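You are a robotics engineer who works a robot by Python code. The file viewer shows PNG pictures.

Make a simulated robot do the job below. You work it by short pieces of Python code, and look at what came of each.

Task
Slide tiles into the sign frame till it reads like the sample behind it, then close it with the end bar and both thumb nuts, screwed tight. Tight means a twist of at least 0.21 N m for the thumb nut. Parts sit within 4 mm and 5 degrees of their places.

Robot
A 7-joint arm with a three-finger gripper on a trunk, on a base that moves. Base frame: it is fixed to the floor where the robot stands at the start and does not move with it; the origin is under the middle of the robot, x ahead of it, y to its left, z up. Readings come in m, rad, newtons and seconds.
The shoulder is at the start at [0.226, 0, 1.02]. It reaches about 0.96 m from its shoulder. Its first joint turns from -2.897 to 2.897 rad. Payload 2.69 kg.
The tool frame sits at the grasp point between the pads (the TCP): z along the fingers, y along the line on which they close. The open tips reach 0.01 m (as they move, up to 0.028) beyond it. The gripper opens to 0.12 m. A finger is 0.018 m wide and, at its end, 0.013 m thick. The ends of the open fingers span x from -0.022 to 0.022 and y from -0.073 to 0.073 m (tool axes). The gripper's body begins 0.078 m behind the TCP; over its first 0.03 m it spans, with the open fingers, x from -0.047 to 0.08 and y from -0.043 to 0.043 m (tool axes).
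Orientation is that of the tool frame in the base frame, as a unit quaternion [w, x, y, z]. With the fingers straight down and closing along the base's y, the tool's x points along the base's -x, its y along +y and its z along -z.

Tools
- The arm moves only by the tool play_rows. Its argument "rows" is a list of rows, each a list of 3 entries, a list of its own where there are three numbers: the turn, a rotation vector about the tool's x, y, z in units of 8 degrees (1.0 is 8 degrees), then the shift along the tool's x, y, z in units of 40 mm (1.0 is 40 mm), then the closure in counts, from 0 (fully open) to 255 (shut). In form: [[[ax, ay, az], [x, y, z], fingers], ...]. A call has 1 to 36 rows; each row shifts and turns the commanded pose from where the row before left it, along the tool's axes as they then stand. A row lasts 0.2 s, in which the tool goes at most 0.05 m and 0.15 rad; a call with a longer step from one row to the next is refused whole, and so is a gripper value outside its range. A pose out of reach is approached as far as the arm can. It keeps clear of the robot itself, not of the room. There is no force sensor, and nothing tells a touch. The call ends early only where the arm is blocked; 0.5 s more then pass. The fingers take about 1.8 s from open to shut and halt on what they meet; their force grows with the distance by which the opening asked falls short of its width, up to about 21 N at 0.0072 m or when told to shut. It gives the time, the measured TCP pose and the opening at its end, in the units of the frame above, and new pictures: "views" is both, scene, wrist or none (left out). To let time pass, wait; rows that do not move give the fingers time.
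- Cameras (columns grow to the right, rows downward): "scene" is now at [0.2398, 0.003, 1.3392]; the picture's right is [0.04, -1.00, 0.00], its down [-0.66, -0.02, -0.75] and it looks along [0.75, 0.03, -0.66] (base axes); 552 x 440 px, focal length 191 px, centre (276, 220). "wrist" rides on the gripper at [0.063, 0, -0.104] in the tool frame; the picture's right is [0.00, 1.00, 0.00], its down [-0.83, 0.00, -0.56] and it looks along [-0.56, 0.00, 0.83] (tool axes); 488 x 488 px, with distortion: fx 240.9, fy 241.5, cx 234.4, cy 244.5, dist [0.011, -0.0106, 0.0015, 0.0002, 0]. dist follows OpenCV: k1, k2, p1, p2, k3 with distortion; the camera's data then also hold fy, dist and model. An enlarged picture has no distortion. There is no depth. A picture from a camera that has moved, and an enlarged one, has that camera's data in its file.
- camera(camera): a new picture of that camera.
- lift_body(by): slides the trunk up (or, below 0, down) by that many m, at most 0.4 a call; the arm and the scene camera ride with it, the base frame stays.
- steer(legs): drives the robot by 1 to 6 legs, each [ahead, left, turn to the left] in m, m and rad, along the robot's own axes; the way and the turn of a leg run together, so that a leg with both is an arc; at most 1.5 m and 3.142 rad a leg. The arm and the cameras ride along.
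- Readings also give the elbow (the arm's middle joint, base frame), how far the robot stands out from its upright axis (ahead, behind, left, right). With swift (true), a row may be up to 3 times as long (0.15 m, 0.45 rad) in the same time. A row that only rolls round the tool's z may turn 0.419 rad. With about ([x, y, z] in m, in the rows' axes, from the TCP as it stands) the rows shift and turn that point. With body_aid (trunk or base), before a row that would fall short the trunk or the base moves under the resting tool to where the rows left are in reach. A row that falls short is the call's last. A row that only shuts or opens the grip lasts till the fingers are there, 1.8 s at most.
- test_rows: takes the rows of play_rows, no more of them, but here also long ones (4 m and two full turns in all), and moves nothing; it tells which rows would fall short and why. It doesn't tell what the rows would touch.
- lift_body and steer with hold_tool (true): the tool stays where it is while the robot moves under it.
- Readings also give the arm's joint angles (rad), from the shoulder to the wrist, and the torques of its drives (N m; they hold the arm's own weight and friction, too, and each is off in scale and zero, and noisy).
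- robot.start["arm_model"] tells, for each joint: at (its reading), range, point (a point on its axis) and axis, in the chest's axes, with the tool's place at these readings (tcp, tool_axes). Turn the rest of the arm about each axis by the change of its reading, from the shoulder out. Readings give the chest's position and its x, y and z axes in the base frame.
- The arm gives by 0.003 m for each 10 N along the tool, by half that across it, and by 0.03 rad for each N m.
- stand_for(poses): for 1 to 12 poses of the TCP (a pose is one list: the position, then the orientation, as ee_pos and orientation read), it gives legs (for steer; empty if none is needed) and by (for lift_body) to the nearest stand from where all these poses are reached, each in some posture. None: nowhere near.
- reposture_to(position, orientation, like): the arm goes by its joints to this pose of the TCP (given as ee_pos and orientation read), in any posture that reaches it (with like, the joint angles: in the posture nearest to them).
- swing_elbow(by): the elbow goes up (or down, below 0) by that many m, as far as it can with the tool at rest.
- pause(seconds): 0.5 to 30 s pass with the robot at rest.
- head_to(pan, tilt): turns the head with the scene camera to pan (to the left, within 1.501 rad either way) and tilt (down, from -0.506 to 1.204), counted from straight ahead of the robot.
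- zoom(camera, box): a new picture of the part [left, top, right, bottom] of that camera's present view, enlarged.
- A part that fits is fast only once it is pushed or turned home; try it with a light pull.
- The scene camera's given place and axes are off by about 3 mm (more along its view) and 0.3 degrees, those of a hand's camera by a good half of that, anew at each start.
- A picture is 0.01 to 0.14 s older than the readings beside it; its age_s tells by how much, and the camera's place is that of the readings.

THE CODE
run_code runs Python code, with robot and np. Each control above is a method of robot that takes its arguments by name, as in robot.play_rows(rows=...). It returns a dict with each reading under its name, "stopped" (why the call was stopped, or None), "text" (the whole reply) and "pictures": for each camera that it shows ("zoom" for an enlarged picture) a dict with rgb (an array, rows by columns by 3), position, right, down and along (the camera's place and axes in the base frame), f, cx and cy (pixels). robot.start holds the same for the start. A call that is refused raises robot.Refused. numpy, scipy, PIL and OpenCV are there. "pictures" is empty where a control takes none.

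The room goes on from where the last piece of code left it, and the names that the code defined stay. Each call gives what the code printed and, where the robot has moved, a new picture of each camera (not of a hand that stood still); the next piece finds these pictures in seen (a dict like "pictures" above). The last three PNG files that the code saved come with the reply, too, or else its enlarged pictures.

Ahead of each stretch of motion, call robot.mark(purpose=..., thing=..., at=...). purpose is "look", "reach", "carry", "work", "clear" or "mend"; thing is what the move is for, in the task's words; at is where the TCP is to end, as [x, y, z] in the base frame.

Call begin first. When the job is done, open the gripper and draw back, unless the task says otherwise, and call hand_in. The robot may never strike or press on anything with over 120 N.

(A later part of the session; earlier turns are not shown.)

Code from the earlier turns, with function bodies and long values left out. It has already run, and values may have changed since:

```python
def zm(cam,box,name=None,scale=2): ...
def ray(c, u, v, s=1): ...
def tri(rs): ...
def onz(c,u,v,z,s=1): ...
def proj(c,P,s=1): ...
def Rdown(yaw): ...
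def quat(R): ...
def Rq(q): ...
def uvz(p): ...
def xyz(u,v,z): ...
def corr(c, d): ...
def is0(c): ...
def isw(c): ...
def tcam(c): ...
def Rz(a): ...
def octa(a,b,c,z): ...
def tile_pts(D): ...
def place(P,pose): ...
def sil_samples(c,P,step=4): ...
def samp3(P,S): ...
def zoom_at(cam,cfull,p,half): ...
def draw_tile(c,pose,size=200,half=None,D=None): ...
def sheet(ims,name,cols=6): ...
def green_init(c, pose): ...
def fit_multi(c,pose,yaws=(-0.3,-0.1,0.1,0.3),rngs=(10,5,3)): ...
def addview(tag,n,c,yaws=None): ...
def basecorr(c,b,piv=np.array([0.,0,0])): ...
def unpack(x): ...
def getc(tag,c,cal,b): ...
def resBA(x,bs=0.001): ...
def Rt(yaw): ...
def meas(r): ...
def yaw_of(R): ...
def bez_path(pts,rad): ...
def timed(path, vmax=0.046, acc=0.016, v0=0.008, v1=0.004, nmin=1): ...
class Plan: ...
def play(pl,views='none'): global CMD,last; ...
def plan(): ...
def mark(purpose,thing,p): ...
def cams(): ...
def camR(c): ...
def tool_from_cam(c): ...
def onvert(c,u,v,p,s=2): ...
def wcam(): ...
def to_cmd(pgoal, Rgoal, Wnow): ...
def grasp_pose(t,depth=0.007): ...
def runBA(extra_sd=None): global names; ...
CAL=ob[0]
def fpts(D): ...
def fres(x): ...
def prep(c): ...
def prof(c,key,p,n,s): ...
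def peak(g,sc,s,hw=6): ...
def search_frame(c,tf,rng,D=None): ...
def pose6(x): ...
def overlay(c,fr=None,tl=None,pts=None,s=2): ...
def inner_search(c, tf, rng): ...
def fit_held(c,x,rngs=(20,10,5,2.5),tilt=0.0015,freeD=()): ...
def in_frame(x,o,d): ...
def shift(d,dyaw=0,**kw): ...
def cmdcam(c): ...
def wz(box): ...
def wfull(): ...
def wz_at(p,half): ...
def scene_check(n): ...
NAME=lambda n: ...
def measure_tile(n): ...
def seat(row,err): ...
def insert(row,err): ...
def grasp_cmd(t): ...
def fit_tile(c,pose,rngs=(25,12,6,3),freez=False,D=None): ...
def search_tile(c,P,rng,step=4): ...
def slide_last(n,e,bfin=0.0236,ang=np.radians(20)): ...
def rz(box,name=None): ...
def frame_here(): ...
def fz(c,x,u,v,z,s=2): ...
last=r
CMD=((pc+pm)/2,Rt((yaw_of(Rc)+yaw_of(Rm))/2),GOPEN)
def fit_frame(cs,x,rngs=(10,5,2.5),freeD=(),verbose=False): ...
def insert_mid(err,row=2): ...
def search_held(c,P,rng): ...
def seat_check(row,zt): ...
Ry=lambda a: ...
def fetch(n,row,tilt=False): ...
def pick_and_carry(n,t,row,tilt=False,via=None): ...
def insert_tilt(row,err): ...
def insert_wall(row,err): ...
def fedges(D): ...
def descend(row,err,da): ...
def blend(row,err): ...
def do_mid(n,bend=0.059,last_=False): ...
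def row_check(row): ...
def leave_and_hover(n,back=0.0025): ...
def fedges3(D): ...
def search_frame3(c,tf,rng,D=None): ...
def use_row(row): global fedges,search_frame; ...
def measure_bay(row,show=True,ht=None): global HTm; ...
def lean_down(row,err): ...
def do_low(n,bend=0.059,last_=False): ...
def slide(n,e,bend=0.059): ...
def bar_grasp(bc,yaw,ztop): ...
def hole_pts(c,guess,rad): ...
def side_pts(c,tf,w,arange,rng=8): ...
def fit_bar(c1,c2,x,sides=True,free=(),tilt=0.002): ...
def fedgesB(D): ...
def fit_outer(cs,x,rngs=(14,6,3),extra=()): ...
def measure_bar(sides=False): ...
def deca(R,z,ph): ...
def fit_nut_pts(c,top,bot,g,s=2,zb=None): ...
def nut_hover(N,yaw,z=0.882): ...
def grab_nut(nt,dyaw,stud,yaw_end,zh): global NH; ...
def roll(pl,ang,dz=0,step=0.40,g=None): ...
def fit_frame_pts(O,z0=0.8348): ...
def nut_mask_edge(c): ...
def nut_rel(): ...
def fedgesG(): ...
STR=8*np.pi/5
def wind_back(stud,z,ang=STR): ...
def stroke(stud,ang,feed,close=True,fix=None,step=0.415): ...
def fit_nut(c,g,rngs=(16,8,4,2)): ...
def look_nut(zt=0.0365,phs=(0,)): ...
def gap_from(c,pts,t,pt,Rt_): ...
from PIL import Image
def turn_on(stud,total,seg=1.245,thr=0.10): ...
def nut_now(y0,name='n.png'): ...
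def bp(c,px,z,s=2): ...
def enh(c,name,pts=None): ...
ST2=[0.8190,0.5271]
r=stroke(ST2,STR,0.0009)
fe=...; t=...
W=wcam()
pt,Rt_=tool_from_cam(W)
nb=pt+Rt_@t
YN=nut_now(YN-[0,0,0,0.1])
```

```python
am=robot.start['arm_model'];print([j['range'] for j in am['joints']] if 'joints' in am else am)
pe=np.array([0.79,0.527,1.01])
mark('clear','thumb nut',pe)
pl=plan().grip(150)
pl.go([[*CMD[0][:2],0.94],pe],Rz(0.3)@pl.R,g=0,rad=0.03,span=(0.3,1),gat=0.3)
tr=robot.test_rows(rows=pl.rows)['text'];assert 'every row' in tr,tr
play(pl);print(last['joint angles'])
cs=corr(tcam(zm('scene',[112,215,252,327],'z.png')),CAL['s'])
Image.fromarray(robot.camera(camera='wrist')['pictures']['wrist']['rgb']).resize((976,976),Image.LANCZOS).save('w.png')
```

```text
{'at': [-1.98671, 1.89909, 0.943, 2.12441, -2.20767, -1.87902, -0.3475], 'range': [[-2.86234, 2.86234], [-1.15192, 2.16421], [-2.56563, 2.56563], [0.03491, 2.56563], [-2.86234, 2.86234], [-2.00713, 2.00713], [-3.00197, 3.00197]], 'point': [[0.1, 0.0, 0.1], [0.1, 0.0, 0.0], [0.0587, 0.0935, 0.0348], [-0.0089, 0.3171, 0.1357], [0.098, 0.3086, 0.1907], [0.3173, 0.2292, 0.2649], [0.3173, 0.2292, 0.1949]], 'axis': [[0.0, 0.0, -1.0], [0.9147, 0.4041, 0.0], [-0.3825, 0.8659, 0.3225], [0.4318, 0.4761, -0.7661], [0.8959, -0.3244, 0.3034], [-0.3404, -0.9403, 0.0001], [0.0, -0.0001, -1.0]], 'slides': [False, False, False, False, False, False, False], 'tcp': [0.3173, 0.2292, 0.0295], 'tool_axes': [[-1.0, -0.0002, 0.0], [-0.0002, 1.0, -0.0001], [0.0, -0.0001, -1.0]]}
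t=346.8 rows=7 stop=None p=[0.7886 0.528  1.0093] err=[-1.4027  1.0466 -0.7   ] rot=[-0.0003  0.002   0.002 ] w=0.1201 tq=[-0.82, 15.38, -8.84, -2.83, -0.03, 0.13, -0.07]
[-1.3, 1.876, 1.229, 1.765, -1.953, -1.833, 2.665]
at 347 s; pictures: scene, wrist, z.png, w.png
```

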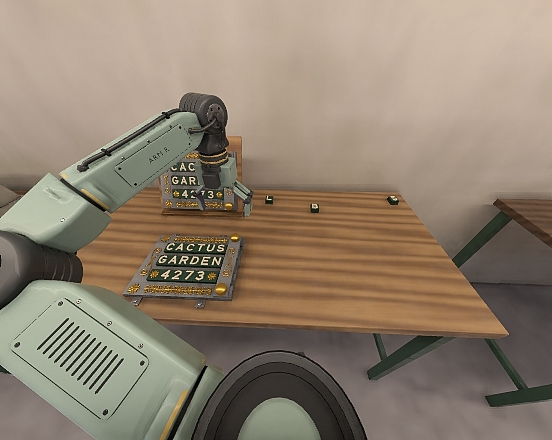

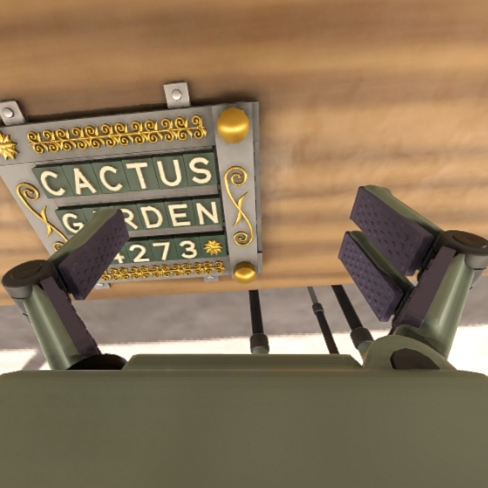

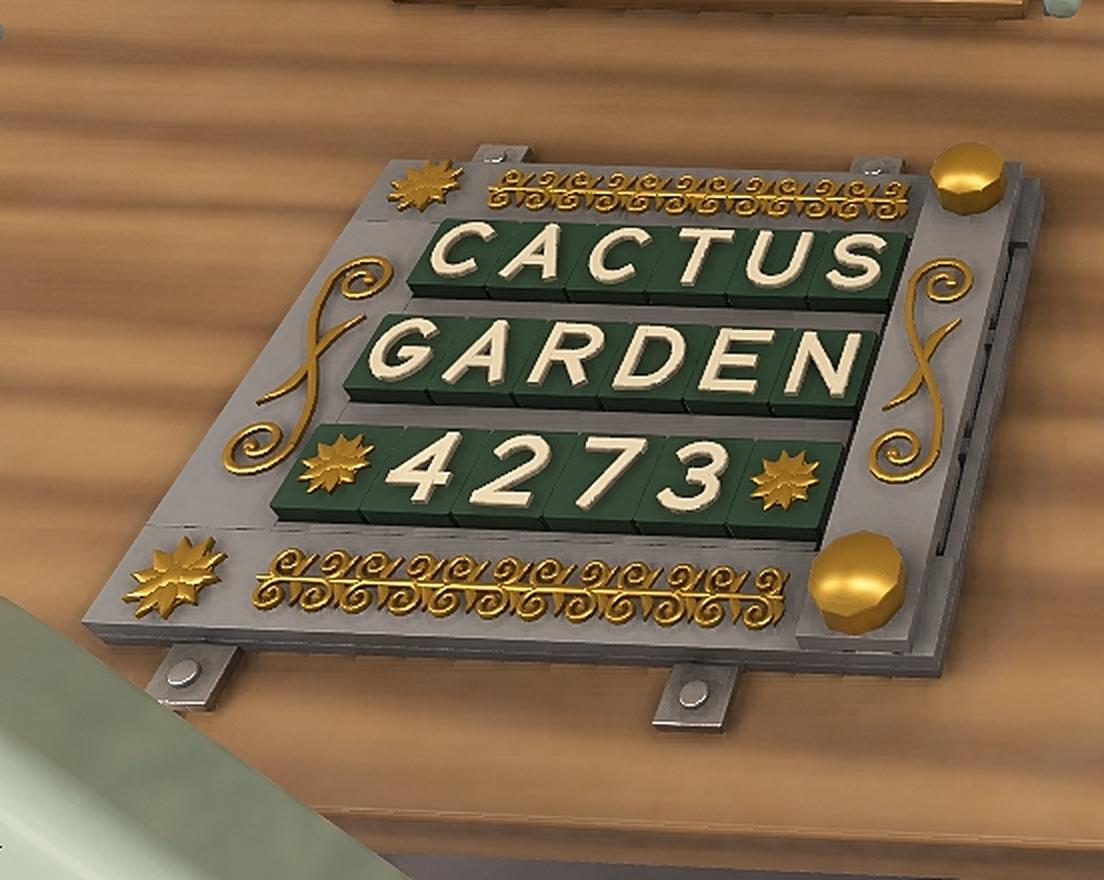

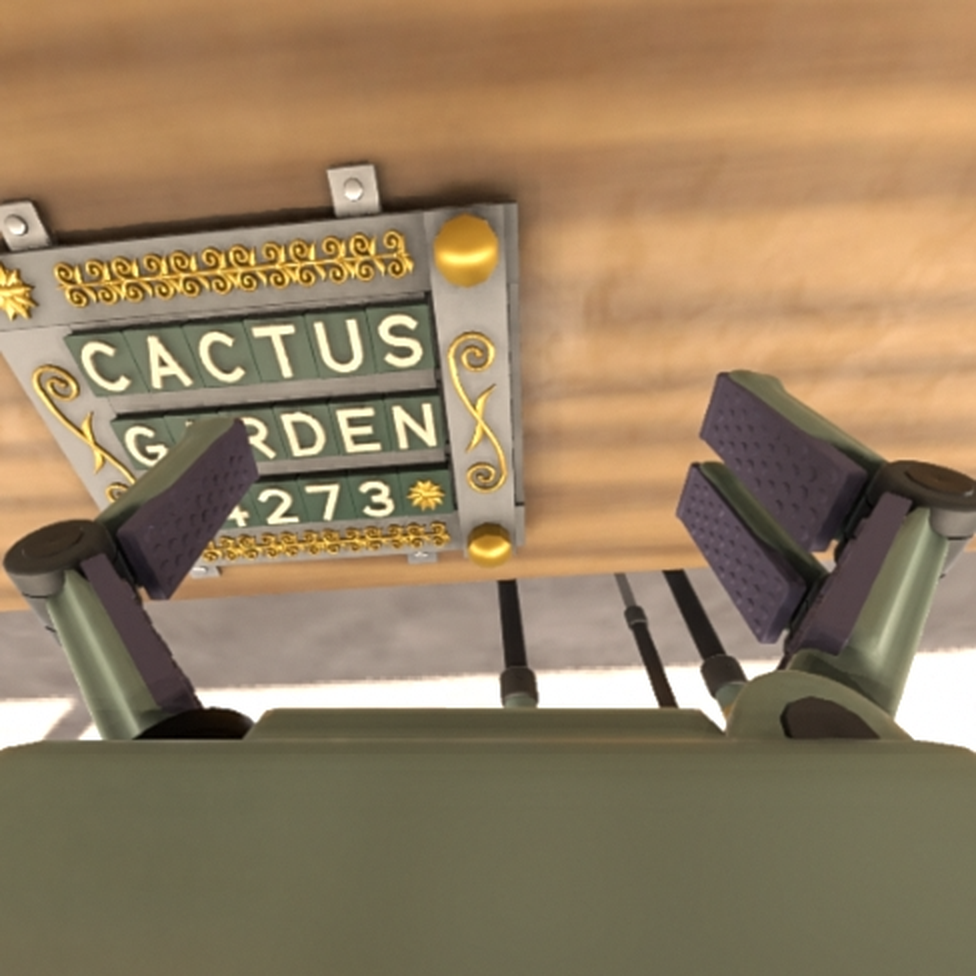

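```python
ims=[]
for name,y0 in (('near',[0.6295,0.5285,0.8448,-0.856]),('far',[0.819,0.528,0.8448,3.412])):
    W=corr(wcam(),CAL['w']);q=proj(W,np.array([[y0[0],y0[1],0.851]]),1)[0]
    cc=rz([int(q[0]-35),int(q[1]-35),int(q[0]+35),int(q[1]+35)])
    y,n,e,im=fit_nut(cc,y0,rngs=(16,10,6,3,2));print(name,y,n,round(e,2),'turned since tightening',round(y[3]-y0[3],3));ims.append(im)
Image.fromarray(np.hstack(ims)).resize((1464,732),Image.LANCZOS).save('n.png')
_=zm('scene',[190,228,270,308],'z.png')
_=rz([20,95,270,300],'w.png')
```

```text
near [ 0.6251  0.5265  0.8434 -0.8512] 144 0.19 turned since tightening 0.005
far [0.8158 0.5266 0.8422 3.4147] 117 0.66 turned since tightening 0.003
at 347 s; pictures: n.png, z.png, w.png
```

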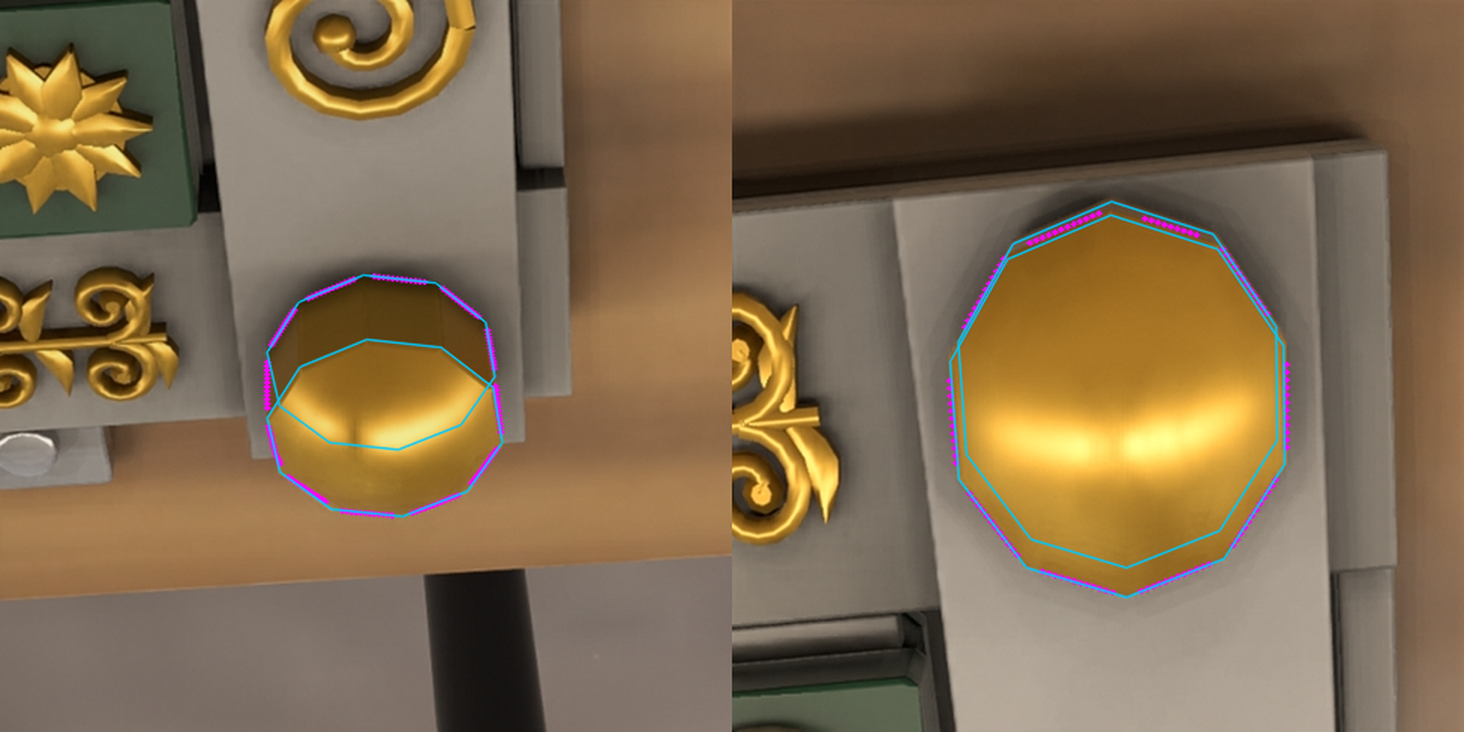

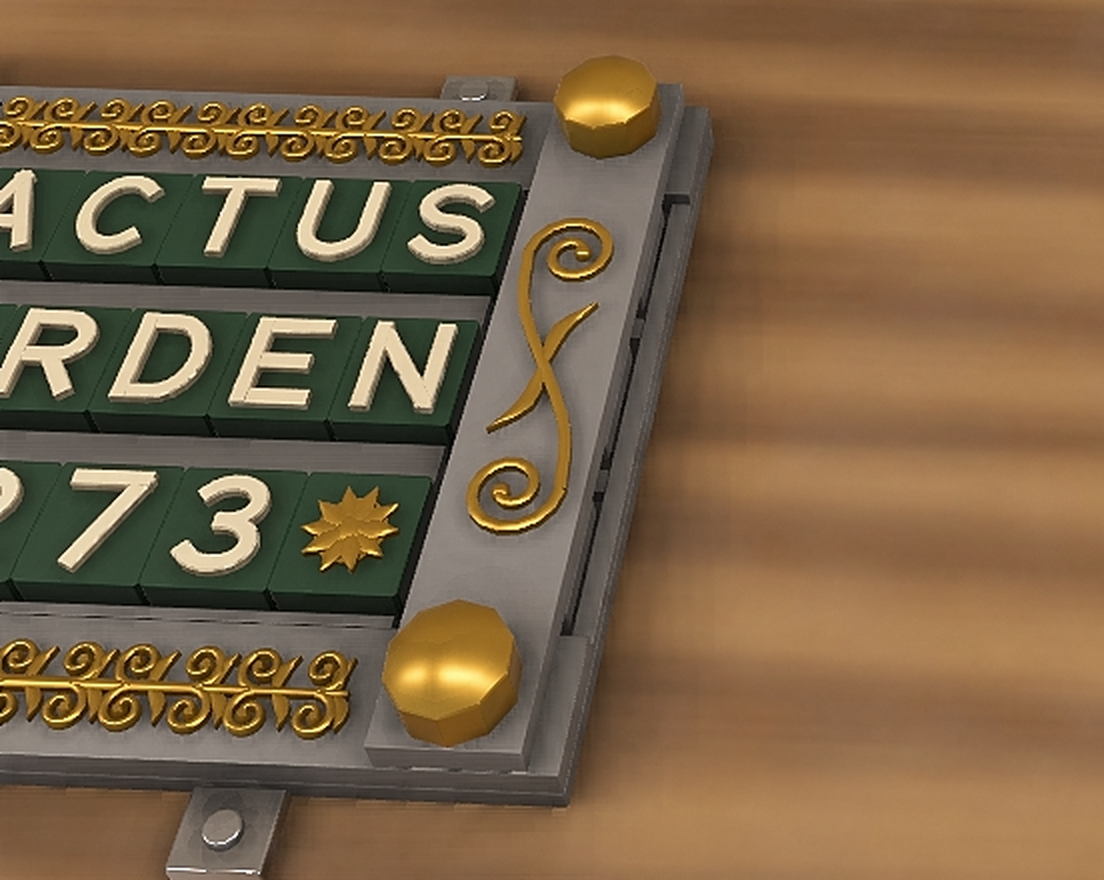

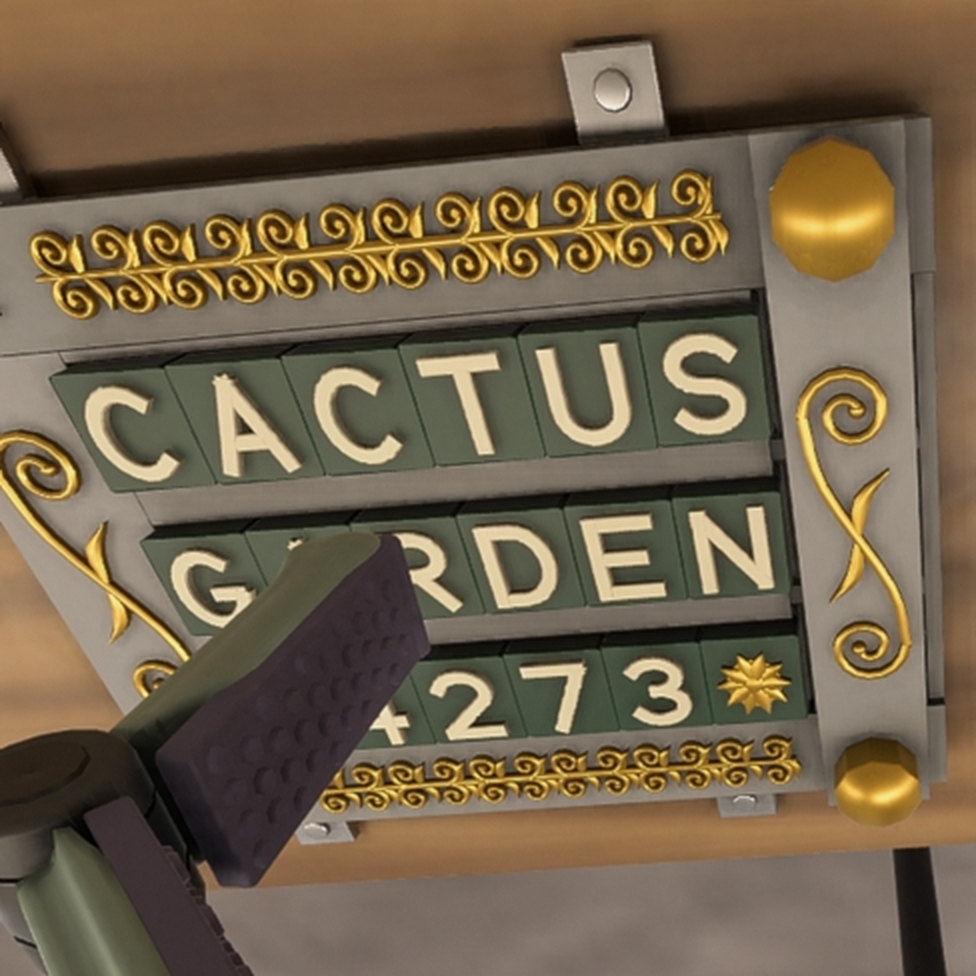

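Request:
hand_in()

```text
Handed in.
```

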